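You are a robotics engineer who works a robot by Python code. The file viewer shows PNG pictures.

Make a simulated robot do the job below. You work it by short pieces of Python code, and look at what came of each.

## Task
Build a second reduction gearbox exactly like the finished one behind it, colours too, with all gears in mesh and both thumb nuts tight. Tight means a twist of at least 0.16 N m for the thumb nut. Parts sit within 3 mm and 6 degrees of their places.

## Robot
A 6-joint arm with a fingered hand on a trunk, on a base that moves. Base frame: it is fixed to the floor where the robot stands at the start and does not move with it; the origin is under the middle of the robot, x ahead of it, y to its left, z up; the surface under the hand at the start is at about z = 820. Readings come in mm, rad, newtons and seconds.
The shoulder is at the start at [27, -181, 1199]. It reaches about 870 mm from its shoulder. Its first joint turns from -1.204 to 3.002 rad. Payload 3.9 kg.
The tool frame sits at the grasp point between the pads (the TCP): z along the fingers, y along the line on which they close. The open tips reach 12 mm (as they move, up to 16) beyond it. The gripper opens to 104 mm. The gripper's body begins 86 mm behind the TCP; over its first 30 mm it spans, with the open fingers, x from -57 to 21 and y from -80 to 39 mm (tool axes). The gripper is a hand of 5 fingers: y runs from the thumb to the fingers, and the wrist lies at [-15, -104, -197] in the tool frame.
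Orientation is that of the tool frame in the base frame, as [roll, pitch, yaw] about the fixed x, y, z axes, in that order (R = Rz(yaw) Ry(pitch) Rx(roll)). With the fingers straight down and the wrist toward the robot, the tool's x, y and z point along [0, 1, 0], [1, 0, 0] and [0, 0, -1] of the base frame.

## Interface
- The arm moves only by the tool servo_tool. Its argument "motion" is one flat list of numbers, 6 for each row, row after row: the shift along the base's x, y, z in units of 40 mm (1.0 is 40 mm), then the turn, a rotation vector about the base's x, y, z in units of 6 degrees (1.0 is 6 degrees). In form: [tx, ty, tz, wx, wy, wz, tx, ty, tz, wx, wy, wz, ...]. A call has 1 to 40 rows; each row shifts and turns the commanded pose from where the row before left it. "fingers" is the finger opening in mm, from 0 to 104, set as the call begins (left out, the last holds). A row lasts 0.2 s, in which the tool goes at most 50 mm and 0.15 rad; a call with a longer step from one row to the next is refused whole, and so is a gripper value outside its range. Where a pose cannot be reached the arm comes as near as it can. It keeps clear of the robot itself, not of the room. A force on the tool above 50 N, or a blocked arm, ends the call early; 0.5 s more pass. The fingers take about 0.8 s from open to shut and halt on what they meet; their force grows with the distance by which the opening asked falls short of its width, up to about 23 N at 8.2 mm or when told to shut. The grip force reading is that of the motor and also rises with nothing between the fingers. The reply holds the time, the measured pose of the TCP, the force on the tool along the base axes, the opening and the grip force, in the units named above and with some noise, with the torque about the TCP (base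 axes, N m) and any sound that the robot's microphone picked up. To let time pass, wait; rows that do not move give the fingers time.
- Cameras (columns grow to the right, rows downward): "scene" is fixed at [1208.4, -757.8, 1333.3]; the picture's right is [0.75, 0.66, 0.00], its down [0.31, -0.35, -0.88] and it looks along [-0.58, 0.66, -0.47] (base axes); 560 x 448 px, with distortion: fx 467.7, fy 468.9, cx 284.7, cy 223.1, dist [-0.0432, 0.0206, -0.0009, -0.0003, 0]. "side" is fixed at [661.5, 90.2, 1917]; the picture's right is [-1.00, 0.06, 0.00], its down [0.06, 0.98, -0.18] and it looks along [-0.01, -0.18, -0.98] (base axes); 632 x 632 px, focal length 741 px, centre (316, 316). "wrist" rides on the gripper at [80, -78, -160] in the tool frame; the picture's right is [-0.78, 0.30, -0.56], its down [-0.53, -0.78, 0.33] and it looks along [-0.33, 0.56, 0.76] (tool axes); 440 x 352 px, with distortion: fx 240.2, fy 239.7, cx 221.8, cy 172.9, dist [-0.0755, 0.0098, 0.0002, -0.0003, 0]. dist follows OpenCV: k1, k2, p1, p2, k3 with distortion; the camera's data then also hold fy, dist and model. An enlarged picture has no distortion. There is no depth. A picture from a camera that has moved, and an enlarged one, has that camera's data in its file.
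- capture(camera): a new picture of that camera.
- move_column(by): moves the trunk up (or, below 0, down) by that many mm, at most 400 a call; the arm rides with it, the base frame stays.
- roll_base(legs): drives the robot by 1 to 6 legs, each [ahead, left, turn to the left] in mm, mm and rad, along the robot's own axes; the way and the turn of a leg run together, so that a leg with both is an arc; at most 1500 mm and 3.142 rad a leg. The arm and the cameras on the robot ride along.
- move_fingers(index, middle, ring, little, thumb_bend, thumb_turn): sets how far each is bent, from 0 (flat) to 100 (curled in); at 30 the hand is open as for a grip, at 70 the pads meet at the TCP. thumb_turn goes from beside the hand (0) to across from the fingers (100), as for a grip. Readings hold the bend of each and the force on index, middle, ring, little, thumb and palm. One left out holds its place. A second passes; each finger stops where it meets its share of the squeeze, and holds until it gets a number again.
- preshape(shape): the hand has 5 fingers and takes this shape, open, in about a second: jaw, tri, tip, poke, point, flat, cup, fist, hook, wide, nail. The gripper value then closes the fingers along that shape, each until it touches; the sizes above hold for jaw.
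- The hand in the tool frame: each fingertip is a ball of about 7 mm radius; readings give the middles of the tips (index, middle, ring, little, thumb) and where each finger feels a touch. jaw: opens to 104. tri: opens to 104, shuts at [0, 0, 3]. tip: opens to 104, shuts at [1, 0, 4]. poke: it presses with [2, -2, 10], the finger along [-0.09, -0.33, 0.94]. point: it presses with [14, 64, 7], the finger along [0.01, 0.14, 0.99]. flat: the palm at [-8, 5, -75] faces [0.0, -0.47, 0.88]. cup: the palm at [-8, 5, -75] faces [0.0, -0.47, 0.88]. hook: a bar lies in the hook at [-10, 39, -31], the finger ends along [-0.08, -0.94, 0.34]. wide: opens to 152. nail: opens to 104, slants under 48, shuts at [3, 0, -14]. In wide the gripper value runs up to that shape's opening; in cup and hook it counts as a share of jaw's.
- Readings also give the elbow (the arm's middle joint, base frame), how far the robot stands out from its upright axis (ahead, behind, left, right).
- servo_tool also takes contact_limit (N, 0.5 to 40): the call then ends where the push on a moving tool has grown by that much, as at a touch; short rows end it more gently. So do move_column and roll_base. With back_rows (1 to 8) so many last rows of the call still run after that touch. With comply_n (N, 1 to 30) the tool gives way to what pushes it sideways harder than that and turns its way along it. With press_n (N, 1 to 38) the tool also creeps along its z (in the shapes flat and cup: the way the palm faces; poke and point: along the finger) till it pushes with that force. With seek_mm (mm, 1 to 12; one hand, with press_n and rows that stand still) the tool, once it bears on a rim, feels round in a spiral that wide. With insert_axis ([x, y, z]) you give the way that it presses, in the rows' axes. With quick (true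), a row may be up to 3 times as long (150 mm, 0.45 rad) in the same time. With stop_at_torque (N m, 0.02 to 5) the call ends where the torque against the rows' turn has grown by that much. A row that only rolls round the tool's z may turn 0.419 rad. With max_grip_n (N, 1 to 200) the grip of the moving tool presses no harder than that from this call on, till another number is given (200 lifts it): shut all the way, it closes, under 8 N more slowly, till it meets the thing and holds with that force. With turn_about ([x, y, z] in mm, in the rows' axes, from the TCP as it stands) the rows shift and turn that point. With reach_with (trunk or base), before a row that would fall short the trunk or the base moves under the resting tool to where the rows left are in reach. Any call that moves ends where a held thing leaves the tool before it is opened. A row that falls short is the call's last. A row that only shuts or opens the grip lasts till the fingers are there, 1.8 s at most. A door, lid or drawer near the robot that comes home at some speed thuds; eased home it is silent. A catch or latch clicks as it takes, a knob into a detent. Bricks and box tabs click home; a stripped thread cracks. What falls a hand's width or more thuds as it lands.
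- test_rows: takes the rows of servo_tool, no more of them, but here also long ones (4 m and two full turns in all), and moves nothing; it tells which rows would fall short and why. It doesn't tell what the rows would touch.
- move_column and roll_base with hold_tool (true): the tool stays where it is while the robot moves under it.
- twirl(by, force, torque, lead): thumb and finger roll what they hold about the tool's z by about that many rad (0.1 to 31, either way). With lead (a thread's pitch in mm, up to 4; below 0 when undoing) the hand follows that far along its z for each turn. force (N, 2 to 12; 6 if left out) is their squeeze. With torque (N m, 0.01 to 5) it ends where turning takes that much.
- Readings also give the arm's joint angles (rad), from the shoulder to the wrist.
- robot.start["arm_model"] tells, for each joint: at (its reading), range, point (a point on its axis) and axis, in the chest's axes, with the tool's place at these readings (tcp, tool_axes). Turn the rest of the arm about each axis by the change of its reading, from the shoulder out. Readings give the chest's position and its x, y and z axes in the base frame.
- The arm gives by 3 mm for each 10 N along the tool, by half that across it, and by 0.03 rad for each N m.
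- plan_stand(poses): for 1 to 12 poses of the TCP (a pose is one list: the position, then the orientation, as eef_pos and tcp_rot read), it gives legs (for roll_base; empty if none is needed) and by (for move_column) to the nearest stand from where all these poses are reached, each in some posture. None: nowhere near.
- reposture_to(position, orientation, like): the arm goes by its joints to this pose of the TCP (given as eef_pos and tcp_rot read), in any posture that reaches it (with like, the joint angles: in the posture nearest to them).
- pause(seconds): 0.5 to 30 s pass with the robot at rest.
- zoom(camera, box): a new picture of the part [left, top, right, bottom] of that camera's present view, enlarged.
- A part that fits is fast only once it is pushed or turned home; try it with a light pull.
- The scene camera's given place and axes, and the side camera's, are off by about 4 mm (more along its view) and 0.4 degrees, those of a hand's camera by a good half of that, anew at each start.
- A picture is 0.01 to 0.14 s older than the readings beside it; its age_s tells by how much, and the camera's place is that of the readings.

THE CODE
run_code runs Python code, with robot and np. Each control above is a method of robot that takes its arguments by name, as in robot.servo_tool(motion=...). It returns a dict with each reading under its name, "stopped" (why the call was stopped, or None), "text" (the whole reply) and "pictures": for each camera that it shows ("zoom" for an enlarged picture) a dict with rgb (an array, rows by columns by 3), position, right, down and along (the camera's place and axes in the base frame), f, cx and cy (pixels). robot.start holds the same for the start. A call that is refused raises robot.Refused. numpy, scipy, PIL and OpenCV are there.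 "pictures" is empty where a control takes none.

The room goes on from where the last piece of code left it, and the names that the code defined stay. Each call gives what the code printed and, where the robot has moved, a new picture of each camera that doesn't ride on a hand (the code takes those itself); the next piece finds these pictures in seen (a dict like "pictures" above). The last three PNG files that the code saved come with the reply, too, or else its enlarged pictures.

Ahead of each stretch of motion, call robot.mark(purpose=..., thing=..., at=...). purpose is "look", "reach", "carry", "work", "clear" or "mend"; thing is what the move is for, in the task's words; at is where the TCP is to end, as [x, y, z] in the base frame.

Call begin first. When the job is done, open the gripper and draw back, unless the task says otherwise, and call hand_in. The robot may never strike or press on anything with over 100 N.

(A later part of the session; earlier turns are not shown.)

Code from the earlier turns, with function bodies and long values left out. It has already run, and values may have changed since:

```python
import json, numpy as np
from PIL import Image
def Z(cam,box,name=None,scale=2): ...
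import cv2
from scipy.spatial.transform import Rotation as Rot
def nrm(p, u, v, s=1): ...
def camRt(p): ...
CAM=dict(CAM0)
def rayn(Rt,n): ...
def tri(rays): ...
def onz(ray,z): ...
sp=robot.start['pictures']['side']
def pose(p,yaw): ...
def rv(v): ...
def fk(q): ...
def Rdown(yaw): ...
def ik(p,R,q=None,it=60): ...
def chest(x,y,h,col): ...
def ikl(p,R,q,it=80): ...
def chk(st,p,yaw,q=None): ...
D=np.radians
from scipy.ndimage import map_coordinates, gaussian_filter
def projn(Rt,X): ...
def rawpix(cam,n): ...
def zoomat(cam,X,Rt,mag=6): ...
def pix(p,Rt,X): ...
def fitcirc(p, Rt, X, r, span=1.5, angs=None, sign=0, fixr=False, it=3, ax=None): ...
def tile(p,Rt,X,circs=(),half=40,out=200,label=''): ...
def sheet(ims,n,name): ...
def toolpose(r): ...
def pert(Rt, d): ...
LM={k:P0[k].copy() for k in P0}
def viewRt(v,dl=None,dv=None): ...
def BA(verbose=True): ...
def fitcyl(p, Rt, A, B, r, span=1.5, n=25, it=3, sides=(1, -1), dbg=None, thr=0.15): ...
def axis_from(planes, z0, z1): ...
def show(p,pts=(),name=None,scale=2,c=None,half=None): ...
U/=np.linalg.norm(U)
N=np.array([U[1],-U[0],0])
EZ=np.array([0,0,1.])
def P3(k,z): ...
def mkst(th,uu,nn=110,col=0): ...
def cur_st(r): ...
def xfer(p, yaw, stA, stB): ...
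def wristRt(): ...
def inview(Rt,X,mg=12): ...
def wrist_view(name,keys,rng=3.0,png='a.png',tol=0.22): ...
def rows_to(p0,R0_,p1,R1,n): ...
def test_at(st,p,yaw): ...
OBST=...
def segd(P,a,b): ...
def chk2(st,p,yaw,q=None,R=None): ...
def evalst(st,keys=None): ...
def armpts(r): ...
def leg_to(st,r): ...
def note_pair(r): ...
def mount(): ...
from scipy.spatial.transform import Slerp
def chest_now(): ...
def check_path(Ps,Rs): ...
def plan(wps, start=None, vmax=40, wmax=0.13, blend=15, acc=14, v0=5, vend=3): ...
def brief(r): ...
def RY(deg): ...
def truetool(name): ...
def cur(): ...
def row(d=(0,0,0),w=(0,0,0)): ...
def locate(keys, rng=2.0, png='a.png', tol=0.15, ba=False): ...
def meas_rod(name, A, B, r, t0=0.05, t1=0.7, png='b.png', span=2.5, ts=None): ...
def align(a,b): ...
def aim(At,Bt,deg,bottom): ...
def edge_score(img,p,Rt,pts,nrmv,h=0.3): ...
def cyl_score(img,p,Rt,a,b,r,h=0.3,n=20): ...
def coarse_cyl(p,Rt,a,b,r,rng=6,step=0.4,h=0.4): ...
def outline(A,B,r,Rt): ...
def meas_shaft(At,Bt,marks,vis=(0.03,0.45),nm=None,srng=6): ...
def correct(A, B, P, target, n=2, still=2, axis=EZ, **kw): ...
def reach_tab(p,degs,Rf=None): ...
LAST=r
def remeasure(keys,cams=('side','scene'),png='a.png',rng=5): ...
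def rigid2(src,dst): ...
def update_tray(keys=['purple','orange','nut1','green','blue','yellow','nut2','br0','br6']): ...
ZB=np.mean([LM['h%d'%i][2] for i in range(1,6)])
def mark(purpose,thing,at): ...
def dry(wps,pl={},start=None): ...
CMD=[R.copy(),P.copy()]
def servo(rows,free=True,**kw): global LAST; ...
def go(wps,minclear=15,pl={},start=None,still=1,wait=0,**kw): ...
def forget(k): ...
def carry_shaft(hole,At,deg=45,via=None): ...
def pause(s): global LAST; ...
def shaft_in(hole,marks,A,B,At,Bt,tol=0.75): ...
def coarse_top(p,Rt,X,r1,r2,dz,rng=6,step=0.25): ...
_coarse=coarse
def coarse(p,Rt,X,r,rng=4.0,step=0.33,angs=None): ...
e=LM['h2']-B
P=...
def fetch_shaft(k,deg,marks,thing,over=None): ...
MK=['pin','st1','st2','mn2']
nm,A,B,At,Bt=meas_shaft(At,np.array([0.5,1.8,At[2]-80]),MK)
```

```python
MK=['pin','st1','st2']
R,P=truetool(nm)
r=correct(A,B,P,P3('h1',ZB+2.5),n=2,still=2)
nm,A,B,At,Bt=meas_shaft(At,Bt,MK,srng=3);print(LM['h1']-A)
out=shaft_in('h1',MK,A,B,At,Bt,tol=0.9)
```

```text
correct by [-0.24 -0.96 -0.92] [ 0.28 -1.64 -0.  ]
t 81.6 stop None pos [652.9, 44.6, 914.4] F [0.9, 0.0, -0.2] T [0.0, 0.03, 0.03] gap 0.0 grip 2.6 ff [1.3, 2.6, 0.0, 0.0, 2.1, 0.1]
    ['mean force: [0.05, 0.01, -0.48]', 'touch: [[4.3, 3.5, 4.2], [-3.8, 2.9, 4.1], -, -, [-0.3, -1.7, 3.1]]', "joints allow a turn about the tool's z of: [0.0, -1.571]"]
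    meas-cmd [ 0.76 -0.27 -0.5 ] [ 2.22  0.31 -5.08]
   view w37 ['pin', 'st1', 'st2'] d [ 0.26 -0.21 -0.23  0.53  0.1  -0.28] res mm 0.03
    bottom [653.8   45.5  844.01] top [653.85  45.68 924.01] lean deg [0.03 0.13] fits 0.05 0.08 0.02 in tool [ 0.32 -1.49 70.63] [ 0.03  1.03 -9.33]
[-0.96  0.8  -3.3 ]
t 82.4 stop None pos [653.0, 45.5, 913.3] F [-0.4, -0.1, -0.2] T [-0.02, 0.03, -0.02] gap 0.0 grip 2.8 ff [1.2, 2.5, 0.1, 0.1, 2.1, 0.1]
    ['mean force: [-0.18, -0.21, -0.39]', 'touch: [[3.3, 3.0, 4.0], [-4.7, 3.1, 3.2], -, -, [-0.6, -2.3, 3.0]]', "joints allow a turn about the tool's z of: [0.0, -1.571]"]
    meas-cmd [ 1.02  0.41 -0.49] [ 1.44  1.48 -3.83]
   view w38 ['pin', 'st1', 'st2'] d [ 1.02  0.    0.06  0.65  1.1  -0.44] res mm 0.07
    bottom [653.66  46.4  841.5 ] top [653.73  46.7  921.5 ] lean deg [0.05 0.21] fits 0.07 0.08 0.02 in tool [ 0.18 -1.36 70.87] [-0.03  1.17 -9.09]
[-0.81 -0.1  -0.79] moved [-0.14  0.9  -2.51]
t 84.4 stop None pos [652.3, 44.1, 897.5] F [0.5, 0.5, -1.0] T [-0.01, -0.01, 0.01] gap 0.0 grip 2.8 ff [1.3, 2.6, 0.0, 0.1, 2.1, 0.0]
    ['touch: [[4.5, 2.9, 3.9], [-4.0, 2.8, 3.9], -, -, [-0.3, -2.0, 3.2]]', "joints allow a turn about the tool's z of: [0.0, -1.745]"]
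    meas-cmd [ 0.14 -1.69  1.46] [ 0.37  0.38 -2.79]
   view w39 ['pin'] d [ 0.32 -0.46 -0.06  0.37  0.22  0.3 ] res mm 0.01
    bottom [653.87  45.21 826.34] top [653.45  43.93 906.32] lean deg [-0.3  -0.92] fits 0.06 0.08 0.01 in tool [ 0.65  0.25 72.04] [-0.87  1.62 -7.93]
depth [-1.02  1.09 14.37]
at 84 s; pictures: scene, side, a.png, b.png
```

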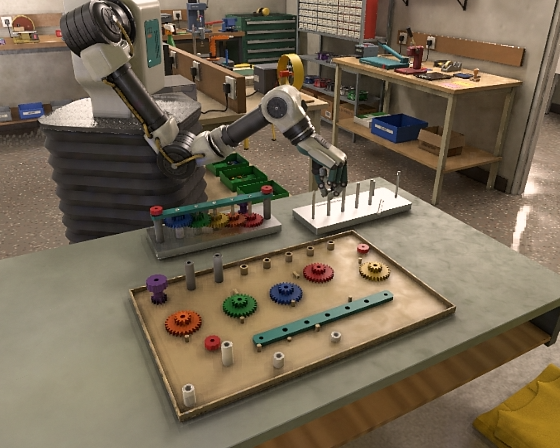

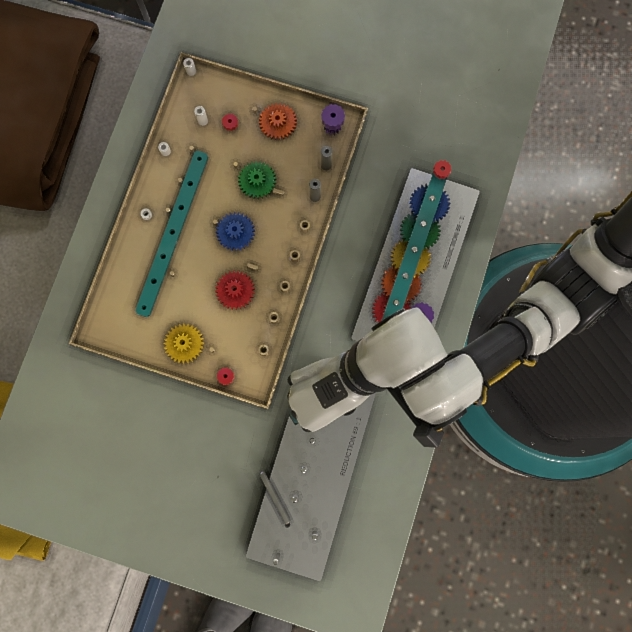

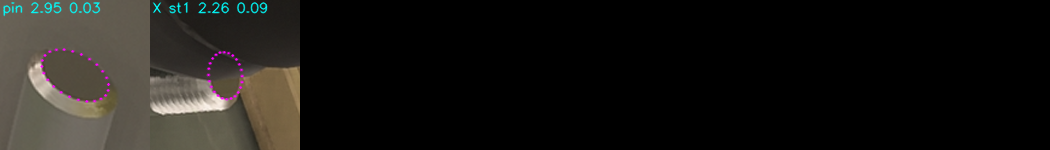

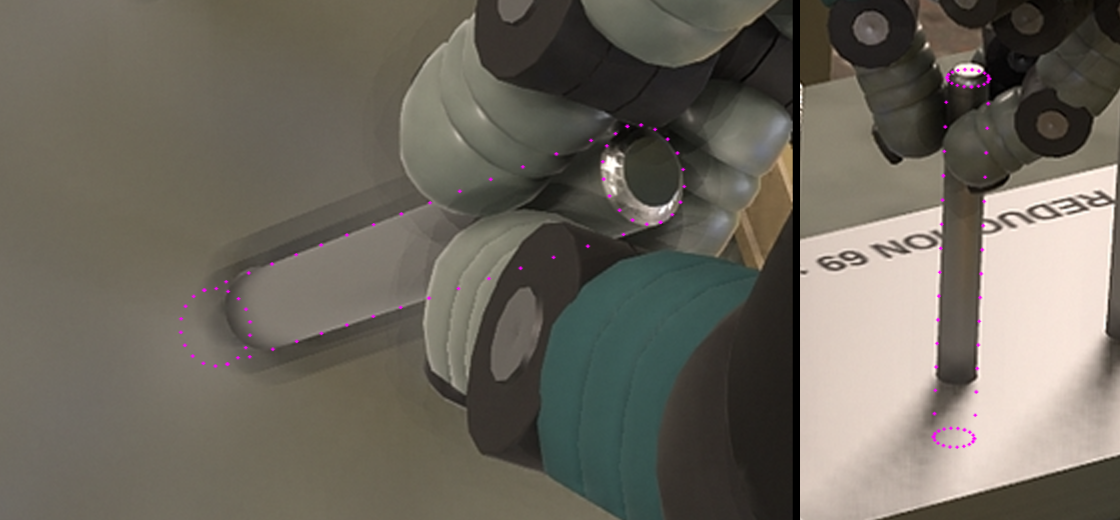

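```python
Cs=CAM['side'];z=ZB+4
E1=onz(rayn(Cs,nrm(sp,288.5,526)),z);E0=onz(rayn(Cs,nrm(sp,263,472.5)),z)
p=zoomat('side',(E0+E1)/2,Cs);d=[]
a,b=coarse_cyl(p,Cs,E0+(E1-E0)*.08,E0+(E1-E0)*.92,4,4);a,b,rr,e=fitcyl(p,Cs,a,b,4,span=0.8,dbg=d);print(rr,e)
a,b=onz(rayn(Cs,projn(Cs,a)[0]),z),onz(rayn(Cs,projn(Cs,b)[0]),z);sdir=(b-a)/np.linalg.norm(b-a)
img=gaussian_filter(p['rgb'].astype(float),(0.8,0.8,0));w_=np.cross(sdir,EZ)
g=np.arange(-14,3,0.1);sc=[edge_score(img,p,Cs,a+t*sdir+np.linspace(-2,2,7)[:,None]*w_,sdir).mean()+edge_score(img,p,Cs,a+(t+80)*sdir+np.linspace(-2,2,7)[:,None]*w_,sdir).mean() for t in g]
E0=a+g[np.argmax(sc)]*sdir;E1=E0+80*sdir
H=np.array([LM['h%d'%i] for i in range(1,6)]);U=(H[4]-H[0]);U[2]=0;U/=np.linalg.norm(U);N=np.array([U[1],-U[0],0])
print(E0,E1,sdir,(E0-H[4])@N,(E0-H[4])@U,sdir@N)
edge=[H[4]+nn*N+uu*U for uu in np.arange(-110,0,6) for nn in(50,)]
show(p,list(pix(p,Cs,outline(E0,E1,4,Cs)))+list(pix(p,Cs,np.array(edge))),'a.png',1.6)
R,P=cur();ph=zoomat('scene',P+[0,0,25],CAM['scene']);show(ph,[],'b.png',2)
p=zoomat('scene',E0,CAM['scene']);show(p,list(pix(p,CAM['scene'],outline(E0,E1,4,CAM['scene'])))+list(pix(p,CAM['scene'],np.array(edge)))+list(pix(p,CAM['scene'],np.array(edge)-[0,0,20])),'c.png',2);
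```

```text
3.9520456510315918 0.03306790630409395
[742.59 122.6  844.7 ] [708.72 195.08 844.7 ] [-0.42  0.91  0.  ] 56.828551805336225 -58.29071849869323 -0.7173595367997075
at 84 s; pictures: a.png, b.png, c.png
```

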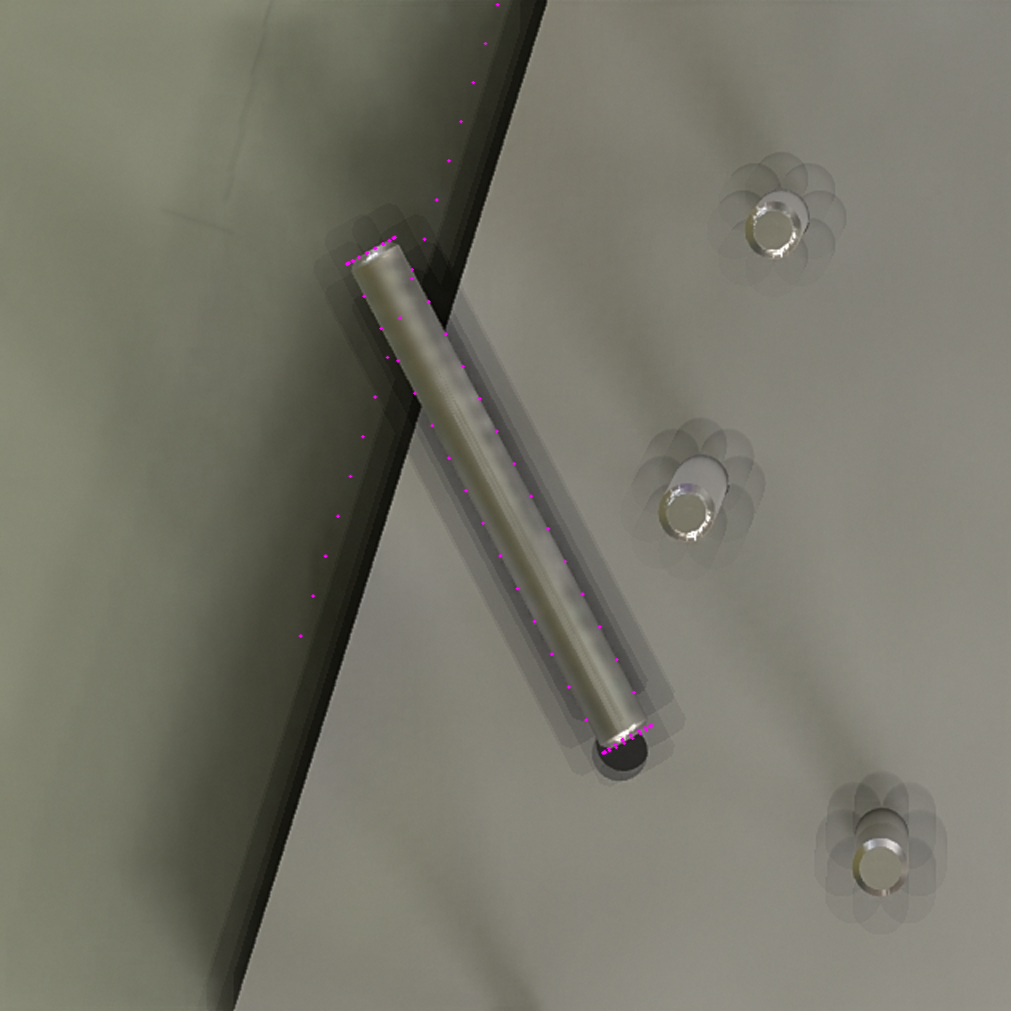

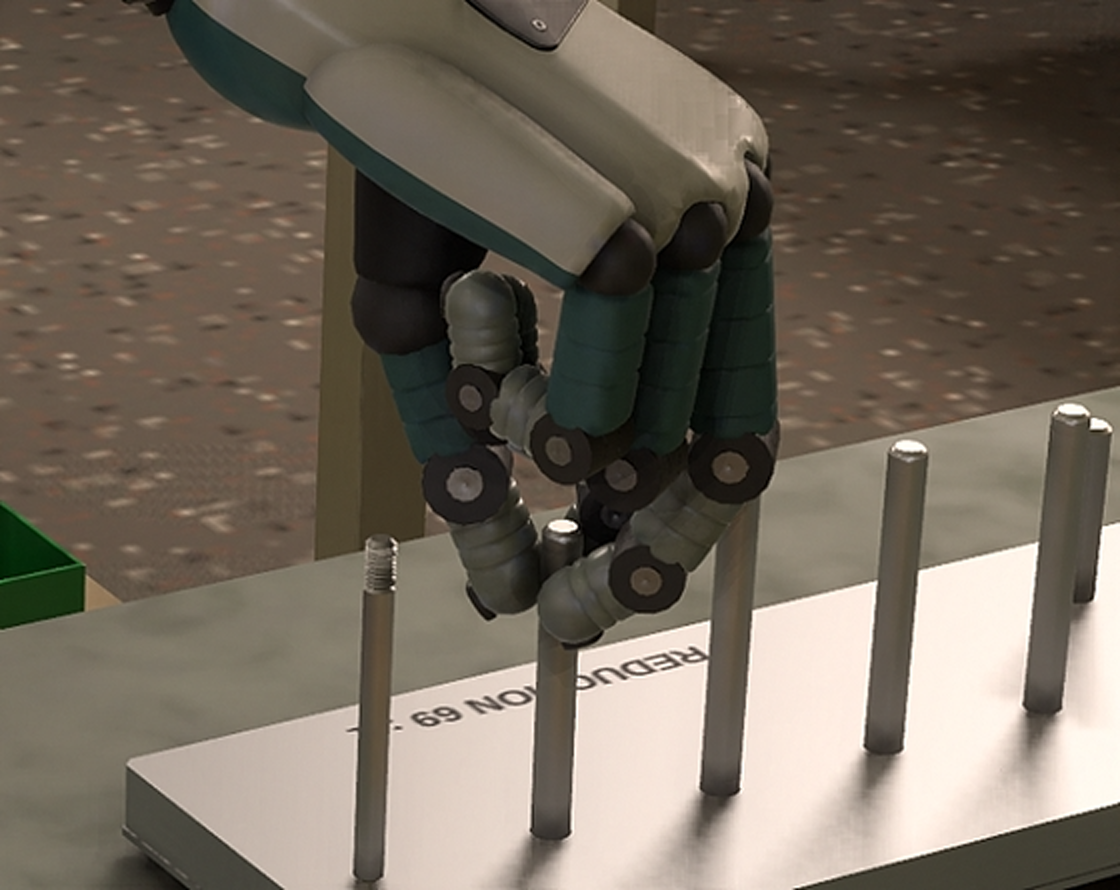

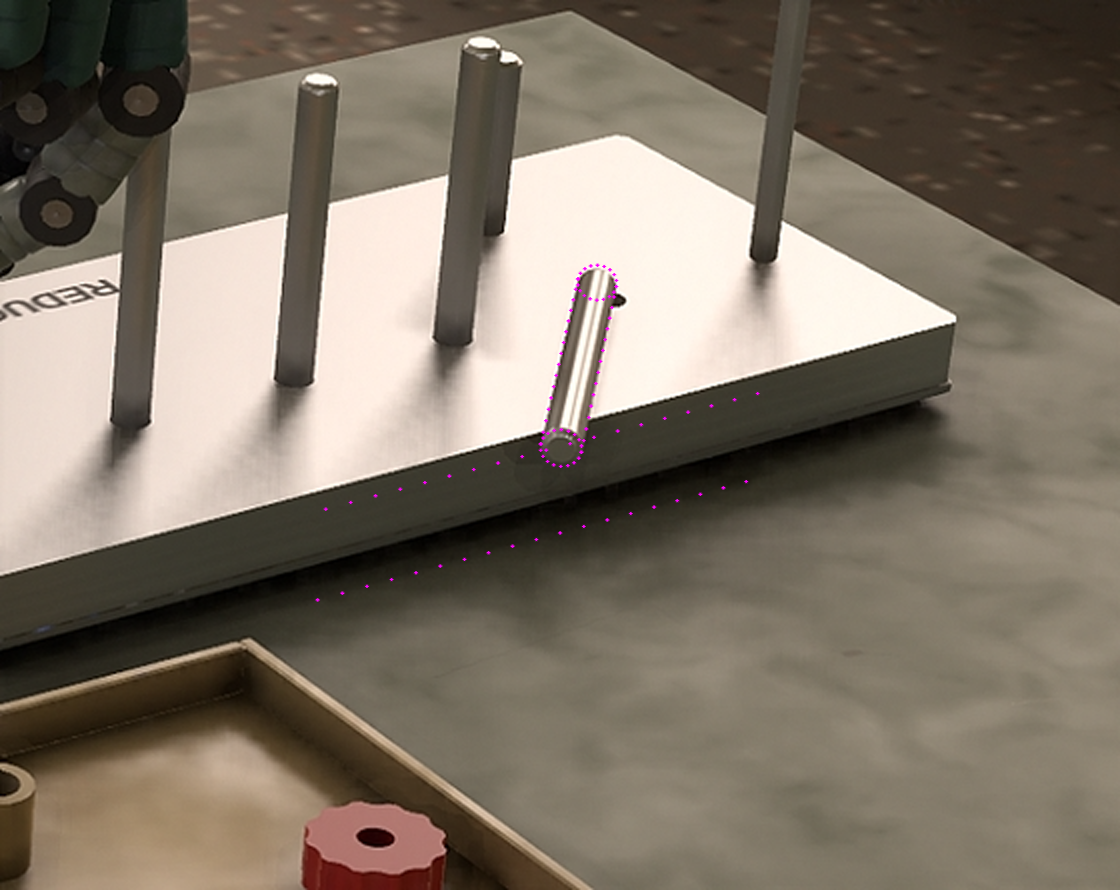

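```python
def onx(uv,x):
    o,d=rayn(CAM['scene'],nrm(ph,*uv,2));o=R.T@(o-P);d=R.T@d;return o+d*(x-o[0])/d[0]
for n_,uv,x in[('littlePIP',(560,452),-53),('littleDIP',(470,397),-48),('ringPIP',(620,476),-37),('midPIP',(730,467),-18),('midDIP',(646,579),-16),('thumbIP',(463,484),-9),('littleMCP',(617,257),-48),('midtip',(570,605),-8),('thumbtip',(500,578),0),('midnail',(582,645),-10),('thumbnail',(480,602),-3),('thumbMCP',(385,310),0)]:
    print(n_,onx(uv,x))
X=onz(rayn(CAM['side'],nrm(p if False else sp,268,408)),833);print('tray corner',X)
tp=zoomat('scene',H[4]+44*N+50*U-[0,0,18],CAM['scene']);show(tp,list(pix(tp,CAM['scene'],np.array([H[4]+44*N+uu*U+[0,0,dz] for uu in range(-40,60,8) for dz in(0,-16,-20)]))),'a.png',1.5);
```

```text
littlePIP [-53.    11.12 -46.  ]
littleDIP [-48.    -6.55 -52.98]
ringPIP [-37.    19.18 -35.71]
midPIP [-18.    36.16 -31.51]
midDIP [-16.    20.85  -6.58]
thumbIP [ -9.   -15.96 -19.39]
littleMCP [-48.    19.49 -81.88]
midtip [-8.    4.98  3.84]
thumbtip [  0.   -10.34   3.21]
midnail [-10.     7.88  10.99]
thumbnail [ -3.   -13.54   7.3 ]
thumbMCP [ -0.   -33.48 -49.55]
tray corner [729.08  32.38 833.  ]
at 84 s; pictures: a.png
```

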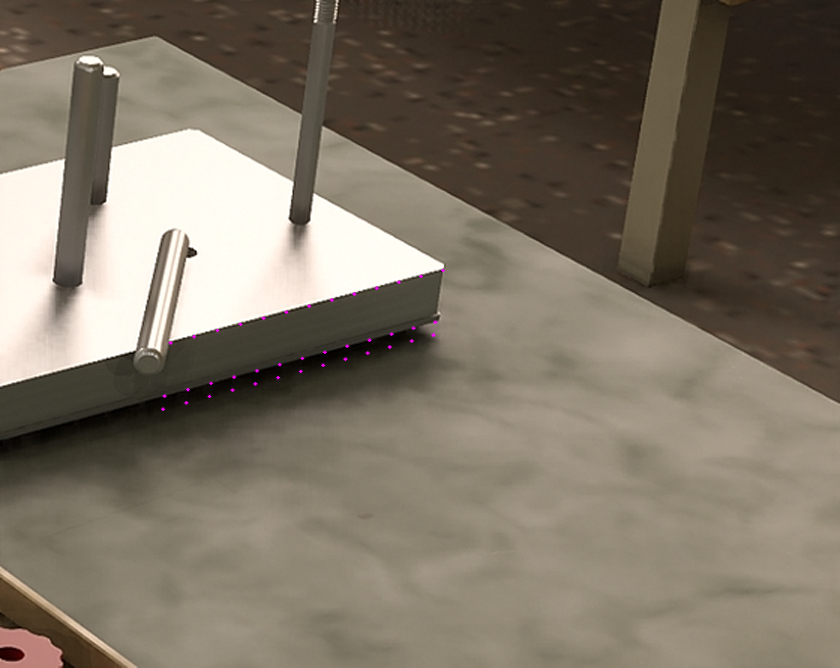

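```python
def hand_sph(o=0):
    S=[(0,-9-o,3,8.2),(0,-13.5-o,7.5,4),(0,-16-.7*o,-20,10),(0,-34-.3*o,-50,13),
       (8.3,6+o,4.3,7.3),(8.3,8+o,10,3.5),(8.5,21+.8*o,-6,9.5),(10,36+.4*o,-31,12),
       (-8.5,6+o,4.3,7.3),(-8.5,8+o,10,3.5),(-8,21+.8*o,-6,10),(-9,36+.4*o,-31,12),
       (-29,19,-34,11),(-45,11,-44,10.5),(-48,20,-82,12),(-42,-40,-110,22),(0,-55,-95,25)]
    return np.array(S,float)
def clear_env(R,P,o,det=False):
    S=hand_sph(o);X=P+S[:,:3]@R.T;nn=(X-H[4])@N
    dp=np.hypot(np.maximum(nn-44,0),np.maximum(X[:,2]-ZB,0))-S[:,3];dt=X[:,2]-820.7-S[:,3]
    ds=np.min([np.hypot(np.linalg.norm(X[:,:2]-h[:2],axis=1),np.maximum(X[:,2]-907,0))-4 for h in H[:4]],0)-S[:,3]
    if det: return dp,dt,ds
    return min(dp.min(),dt.min()-3,ds.min()-3)
def rec_pose(rho,kap,t,h):
    Rb=Rdown(np.arctan2(sdir[1],sdir[0]));R=Rb@rv([0,D(rho),0]);R=rv(sdir*D(kap))@R
    return R,E0+t*sdir+[0,0,h]-R@np.array([0,0.8,4.0])
R_,P_=rec_pose(45,20,12,0);print(R_[:,2],R_[:,1],sdir)
for rho in (35,45,55):
    for kap in (10,20,25,30,35):
        print(rho,kap,[('t%d h%.1f'%(t,h),round(min(clear_env(*rec_pose(rho,kap,t,h),o) for o in(0,3,7)),1)) for t in(10,12) for h in(0,1.5)],'table %.0f'%clear_env(*rec_pose(rho,kap,12,0),7,True)[1].min())
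```

```text
[-0.52  0.54 -0.66] [ 0.85  0.4  -0.34] [-0.42  0.91  0.  ]
35 10 [('t10 h0.0', np.float64(-1.7)), ('t10 h1.5', np.float64(-0.2)), ('t12 h0.0', np.float64(-1.7)), ('t12 h1.5', np.float64(-0.2))] table 8
35 20 [('t10 h0.0', np.float64(-0.2)), ('t10 h1.5', np.float64(0.7)), ('t12 h0.0', np.float64(-1.4)), ('t12 h1.5', np.float64(-0.2))] table 6
35 25 [('t10 h0.0', np.float64(-0.6)), ('t10 h1.5', np.float64(0.1)), ('t12 h0.0', np.float64(-1.9)), ('t12 h1.5', np.float64(-0.8))] table 6
35 30 [('t10 h0.0', np.float64(-0.9)), ('t10 h1.5', np.float64(-0.4)), ('t12 h0.0', np.float64(-2.3)), ('t12 h1.5', np.float64(-1.4))] table 4
35 35 [('t10 h0.0', np.float64(-1.1)), ('t10 h1.5', np.float64(-0.8)), ('t12 h0.0', np.float64(-2.6)), ('t12 h1.5', np.float64(-2.0))] table 2
45 10 [('t10 h0.0', np.float64(-1.8)), ('t10 h1.5', np.float64(-0.3)), ('t12 h0.0', np.float64(-1.8)), ('t12 h1.5', np.float64(-0.3))] table 8
45 20 [('t10 h0.0', np.float64(-0.2)), ('t10 h1.5', np.float64(1.3)), ('t12 h0.0', np.float64(-0.2)), ('t12 h1.5', np.float64(1.3))] table 6
45 25 [('t10 h0.0', np.float64(0.6)), ('t10 h1.5', np.float64(1.7)), ('t12 h0.0', np.float64(-0.4)), ('t12 h1.5', np.float64(0.9))] table 4
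45 30 [('t10 h0.0', np.float64(-0.7)), ('t10 h1.5', np.float64(0.8)), ('t12 h0.0', np.float64(-0.9)), ('t12 h1.5', np.float64(0.3))] table 2
45 35 [('t10 h0.0', np.float64(-2.6)), ('t10 h1.5', np.float64(-1.1)), ('t12 h0.0', np.float64(-2.6)), ('t12 h1.5', np.float64(-1.1))] table 0
55 10 [('t10 h0.0', np.float64(-1.9)), ('t10 h1.5', np.float64(-0.4)), ('t12 h0.0', np.float64(-1.9)), ('t12 h1.5', np.float64(-0.4))] table 3
55 20 [('t10 h0.0', np.float64(-1.8)), ('t10 h1.5', np.float64(-0.3)), ('t12 h0.0', np.float64(-1.8)), ('t12 h1.5', np.float64(-0.3))] table 1
55 25 [('t10 h0.0', np.float64(-2.3)), ('t10 h1.5', np.float64(-0.8)), ('t12 h0.0', np.float64(-2.3)), ('t12 h1.5', np.float64(-0.8))] table 1
55 30 [('t10 h0.0', np.float64(-2.7)), ('t10 h1.5', np.float64(-1.2)), ('t12 h0.0', np.float64(-2.7)), ('t12 h1.5', np.float64(-1.2))] table 0
55 35 [('t10 h0.0', np.float64(-4.5)), ('t10 h1.5', np.float64(-3.0)), ('t12 h0.0', np.float64(-4.5)), ('t12 h1.5', np.float64(-3.0))] table -1
at 84 s; pictures: none, as the robot has not moved
```

```python
CYL={'s%d'%(i+1):(H[i][:2],4,906.6) for i in range(4)}
CYL.update(st1=(LM['st1'][:2],3,912.3),st2=(LM['st2'][:2],3,912.3),pin=(LM['pin'][:2],4,880.7))
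for k,r_,z_ in[('pil1',8,881),('pil2',8,881),('purple',17.5,869),('sp1',8,834),('sp2',8,843),('sp3',8,852),('sp4',8,861),('nut1',12.5,837),('nut2',12.5,837)]+[(g,14,843) for g in('red','orange','yellow','green','blue')]:
    CYL[k]=(LM[k][:2],r_,z_)
def sweep(PP,RR,o,skip=(),S=None):
    S=hand_sph(o) if S is None else S;S=np.r_[S,[[80,-78,-160,28],[-15,-104,-197,60]]];best=(1e9,)
    for i in range(len(PP)):
      for f in ((0.33,0.67,1) if i else (1,)):
        P=PP[i-1]*(1-f)+PP[i]*f;R=RR[i-1]*(1-f)+RR[i]*f
        X=P+S[:,:3]@R.T
        for k,(c,r_,z_) in CYL.items():
            if k in skip: continue
            d=np.hypot(np.maximum(np.linalg.norm(X[:,:2]-c,axis=1)-r_,0),np.maximum(X[:,2]-z_,0))-S[:,3]
            if d.min()<best[0]: best=(round(float(d.min()),1),k,int(d.argmin()),i)
        d=np.linalg.norm(X[:,None]-OBST[None],axis=2).min(1)-S[:,3]
        if d.min()<best[0]: best=(round(float(d.min()),1),'model',int(d.argmin()),i)
    return best
def dry(wps,pl={},start=None,o=8,skip=()):
    rows,PP,RR=plan(wps,start=tuple(CMD) if start is None else start,**pl);print(len(rows)//6,check_path(PP,RR)[:3],'hand',sweep(PP,RR,o,skip),robot.test_rows(motion=rows)['text'].split('\n')[0][:200])
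Rr,Pr=rec_pose(45,22,11,1.5);R,P=CMD
Ppre=Pr+[0,0,8]+N*10-Rr[:,2]*8
wps=[(P+[0,0,40],R),(Pr+[0,0,100]+N*20,Slerp([0,1],Rot.from_matrix([R,Rr]))(0.6).as_matrix()),(Ppre+[0,0,25],Rr),(Ppre,Rr)]
dry(wps,dict(blend=14,vmax=34));print(clear_env(Rr,Ppre,8))
dry(wps+[(Pr,Rr)],dict(blend=5,vmax=34))
```

```text
12 (0.24, 72, 0.1) hand (3.6, 's1', 4, 1) every row is in reach
17.04058177260356
13 (0.24, 62, 0.1) hand (3.6, 's1', 4, 1) every row is in reach
at 84 s; pictures: scene, side
```

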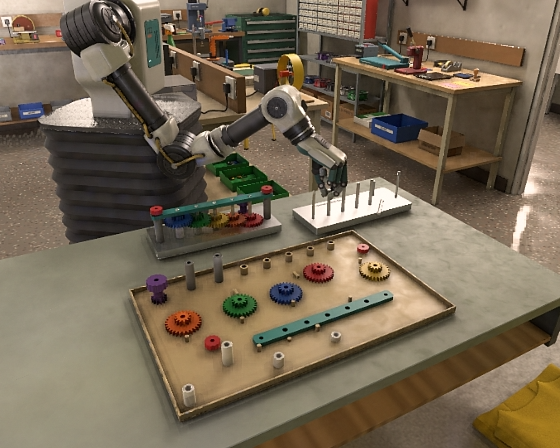

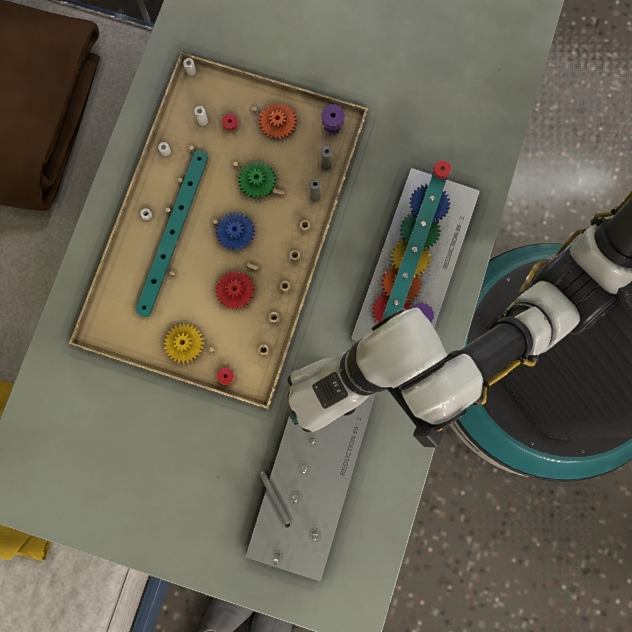

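```python
mark('mend','fallen first shaft',Pr)
r=go(wps,pl=dict(blend=14,vmax=34),wait=1,still=2,fingers=18);print(r['fingertips'])
nm=locate(['pin','st2','h5']);R,P=truetool(nm);print(P-Ppre,cv2.Rodrigues(R@Rr.T)[0].ravel()*1000)
Rt=viewRt(nm);p=zoomat('wrist',E0+25*sdir,Rt,mag=3);show(p,list(pix(p,Rt,outline(E0,E1,4,Rt))),'b.png',2)
p=zoomat('scene',E0+[0,0,20],CAM['scene']);show(p,list(pix(p,CAM['scene'],outline(E0,E1,4,CAM['scene']))),'c.png',2);
```

```text
t 88.9 stop None pos [752.6, 122.8, 863.7] F [0.4, 0.3, -0.1] T [-0.02, 0.01, 0.0] gap 18.8 grip 0.0 ff [0.0, 0.1, 0.0, 0.0, 0.0, 0.0]
    ['mean force: [0.04, -0.06, 0.13]', "joints allow a turn about the tool's z of: [0.524, -0.175]"]
    meas-cmd [-1.24  1.4   1.55] [-3.28 -1.62 -0.67]
   rows 15 margin 0.24 clear 72 off [-1.24  1.4   1.55] [-3.28 -1.62 -0.67]
[[8.6, 16.3, 3.8], [-7.8, 16.0, 3.9], [-25.3, -7.3, -55.3], [-36.5, -8.3, -61.1], [-0.1, -16.6, 3.0]]
   view w40 ['pin', 'st2'] d [ 1.35  0.38  0.29 -0.11  0.92 -0.56] res mm 0.03
[-1.37  1.06  1.  ] [-3.5  -2.4   0.55]
at 89 s; pictures: scene, side, a.png, b.png, c.png
```

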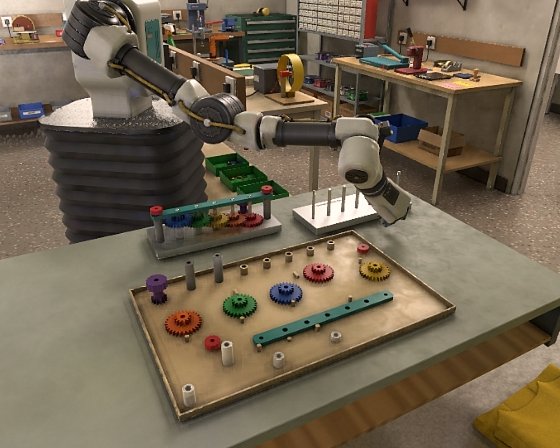

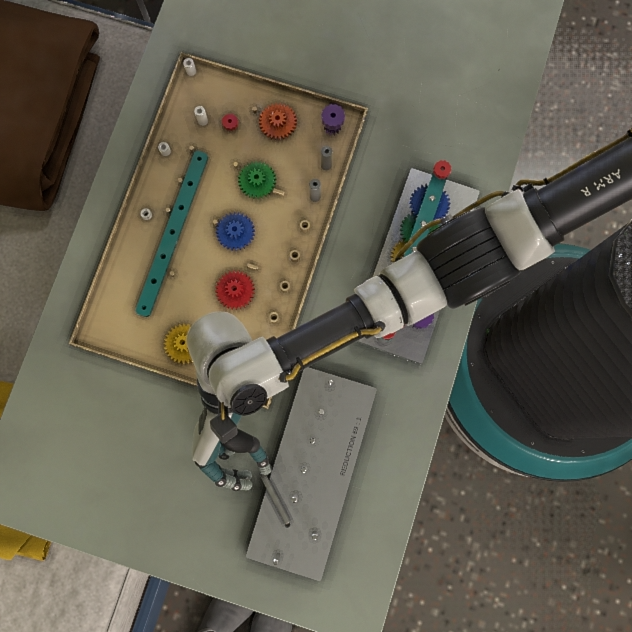

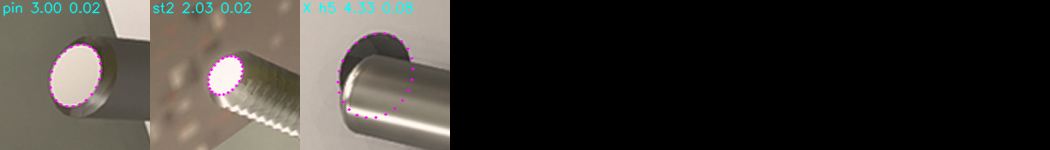

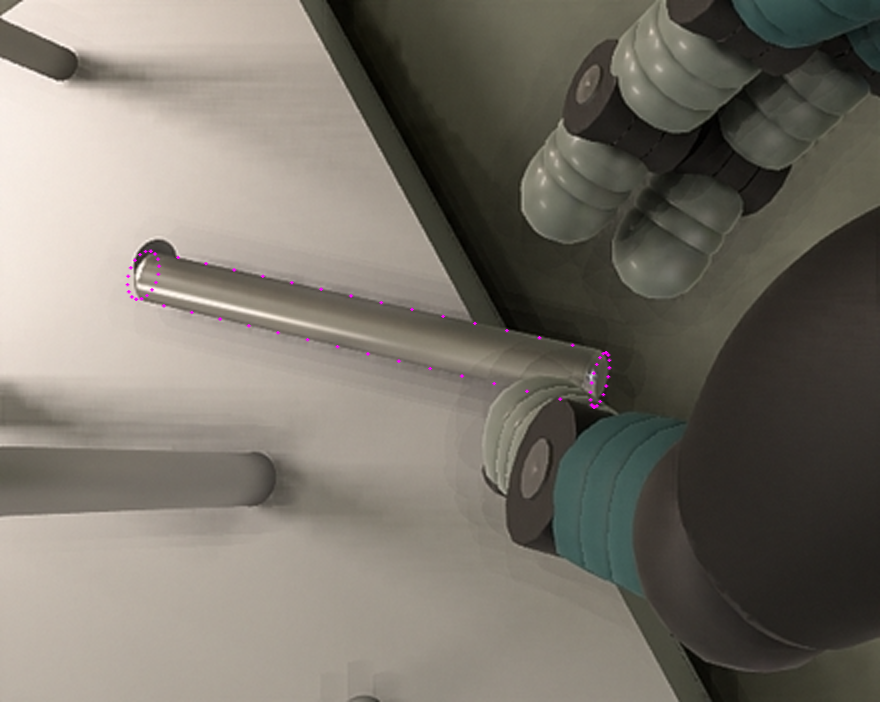

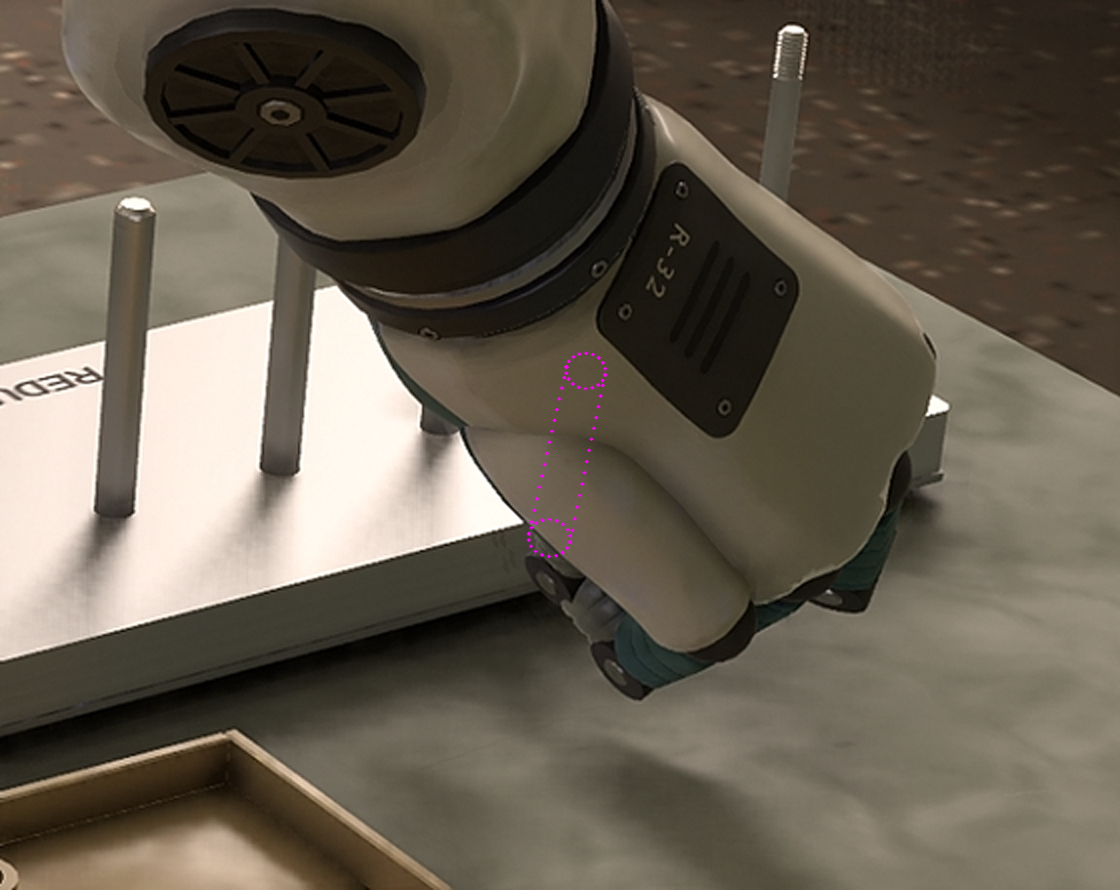

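```python
def to_shaft(R,P,o=8):
    S=hand_sph(o);X=P+S[:,:3]@R.T;t=np.clip((X-E0)@sdir,0,80);return (np.linalg.norm(X-E0-t[:,None]*sdir,axis=1)-4-S[:,3]).min()
mid=Pr+[0,0,8]-Rr[:,2]*3
print([round(to_shaft(Rr,a*(1-f)+b*f),1) for a,b in((P,mid),(mid,Pr)) for f in(0,.33,.66,1)])
r=go([(mid,Rr),(Pr,Rr)],start=(R,P),pl=dict(blend=3,vmax=5,v0=4,vend=2.5,acc=2),still=2,contact_limit=2.5);print(r['fingertips'])
nm=locate(['pin','st2']);R,P=truetool(nm);print(P-Pr,cv2.Rodrigues(R@Rr.T)[0].ravel()*1000,R.T@(E0+11*sdir-P))
Rt=viewRt(nm);p=zoomat('wrist',E0+25*sdir,Rt,mag=3);show(p,list(pix(p,Rt,outline(E0,E1,4,Rt))),'b.png',2)
p=zoomat('side',E0+[0,0,0],CAM['side']);show(p,list(pix(p,CAM['side'],outline(E0,E1,4,CAM['side']))),'c.png',1.5);
```

```text
[np.float64(8.5), np.float64(5.1), np.float64(2.1), np.float64(-0.6), np.float64(-0.6), np.float64(-0.6), np.float64(0.4), np.float64(2.2)]
t 90.7 stop None pos [738.0, 130.8, 849.2] F [-0.1, 1.1, 0.5] T [-0.02, -0.01, 0.02] gap 18.8 grip 0.0 ff [0.0, 0.0, 0.0, 0.0, 0.0, 0.0]
    ['mean force: [-0.07, 0.24, 0.13]', "joints allow a turn about the tool's z of: [0.524, -0.349]"]
    meas-cmd [-2.47  1.04  0.07] [-5.46 -4.09  0.82]
   rows 8 margin 0.55 clear 62 off [-1.4   0.32 -0.54] [-2.78 -2.1   0.1 ]
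[[8.6, 16.3, 3.8], [-7.8, 16.0, 3.9], [-25.3, -7.3, -55.3], [-36.5, -8.3, -61.1], [-0.1, -16.6, 3.0]]
   view w41 ['pin', 'st2'] d [ 0.67 -0.84 -0.76  0.56  0.23 -0.14] res mm 0.05
[-0.26 -0.32 -0.4 ] [-2.58 -2.67  0.39] [-0.48  1.55  4.75]
at 91 s; pictures: scene, side, a.png, b.png, c.png
```

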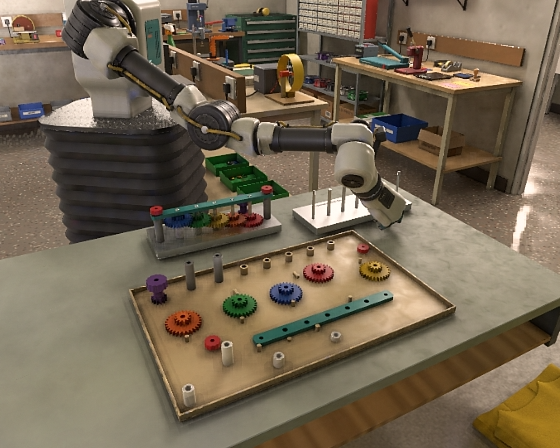

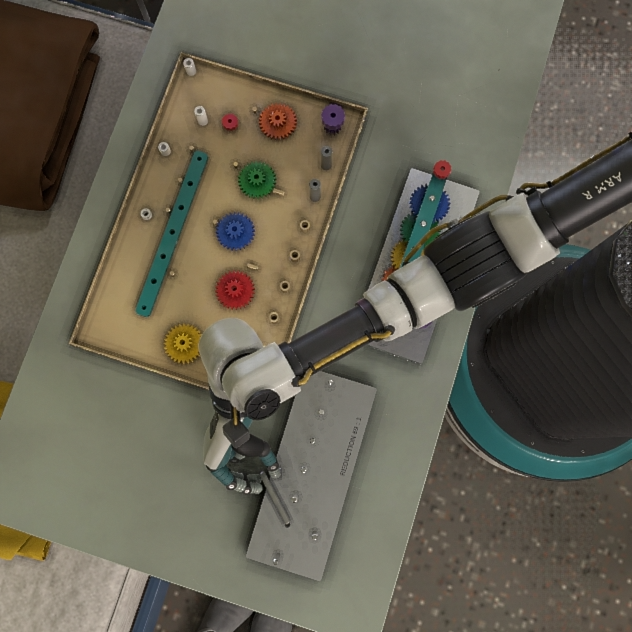

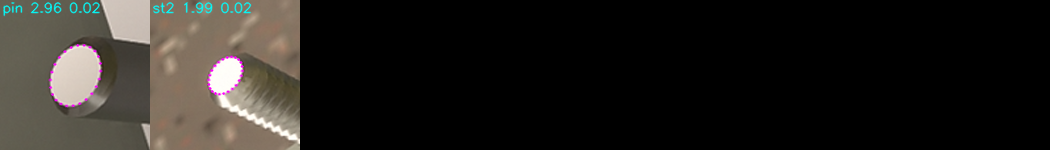

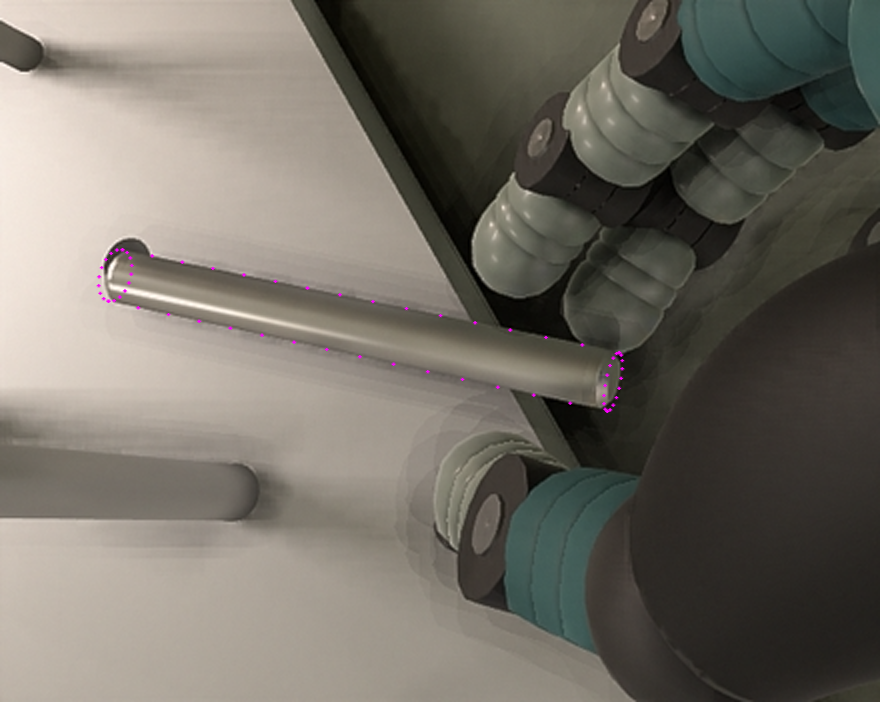

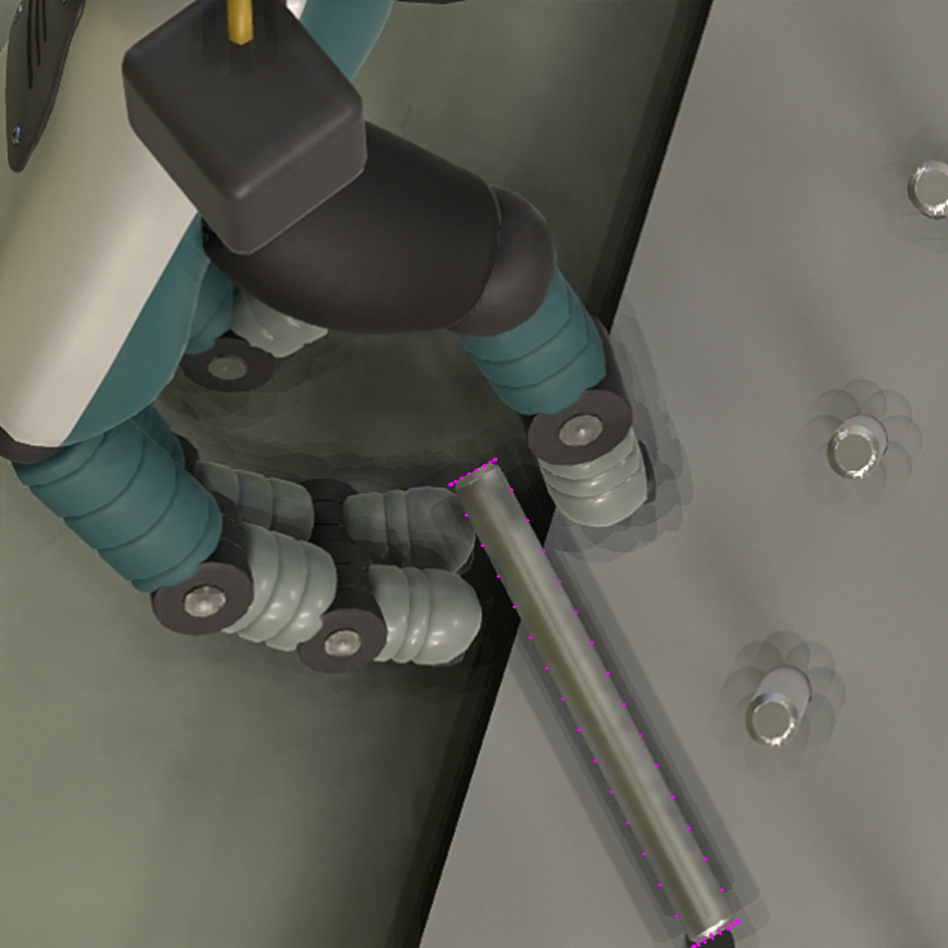

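```python
r=servo(row()*2,fingers=1.0,max_grip_n=3.0);print(r['fingertips'])
Rt=viewRt(nm);p=zoomat('wrist',E0+25*sdir,Rt,mag=3);show(p,list(pix(p,Rt,outline(E0,E1,4,Rt))),'b.png',2)
p=zoomat('side',E0+[0,0,0],CAM['side']);show(p,list(pix(p,CAM['side'],outline(E0,E1,4,CAM['side']))),'c.png',1.5);
```

```text
t 92.0 stop None pos [738.1, 130.5, 849.2] F [0.6, 0.0, -0.1] T [0.02, 0.0, 0.03] gap 2.4 grip 3.3 ff [0.1, 2.8, 0.1, 0.1, 3.2, 0.1]
    ['mean force: [0.0, 0.03, 0.14]', 'touch: [-, [-6.9, 2.2, 3.5], -, -, [-2.2, -4.6, 3.7]]', "joints allow a turn about the tool's z of: [0.524, -0.349]"]
    meas-cmd [-1.74  0.48  0.06] [-4.16 -3.08  0.44]
[[8.7, 5.4, 2.9], [-8.8, 6.6, 4.3], [-24.6, -7.2, -58.1], [-36.5, -7.7, -63.7], [1.3, -10.4, 2.8]]
at 92 s; pictures: scene, side, b.png, c.png
```

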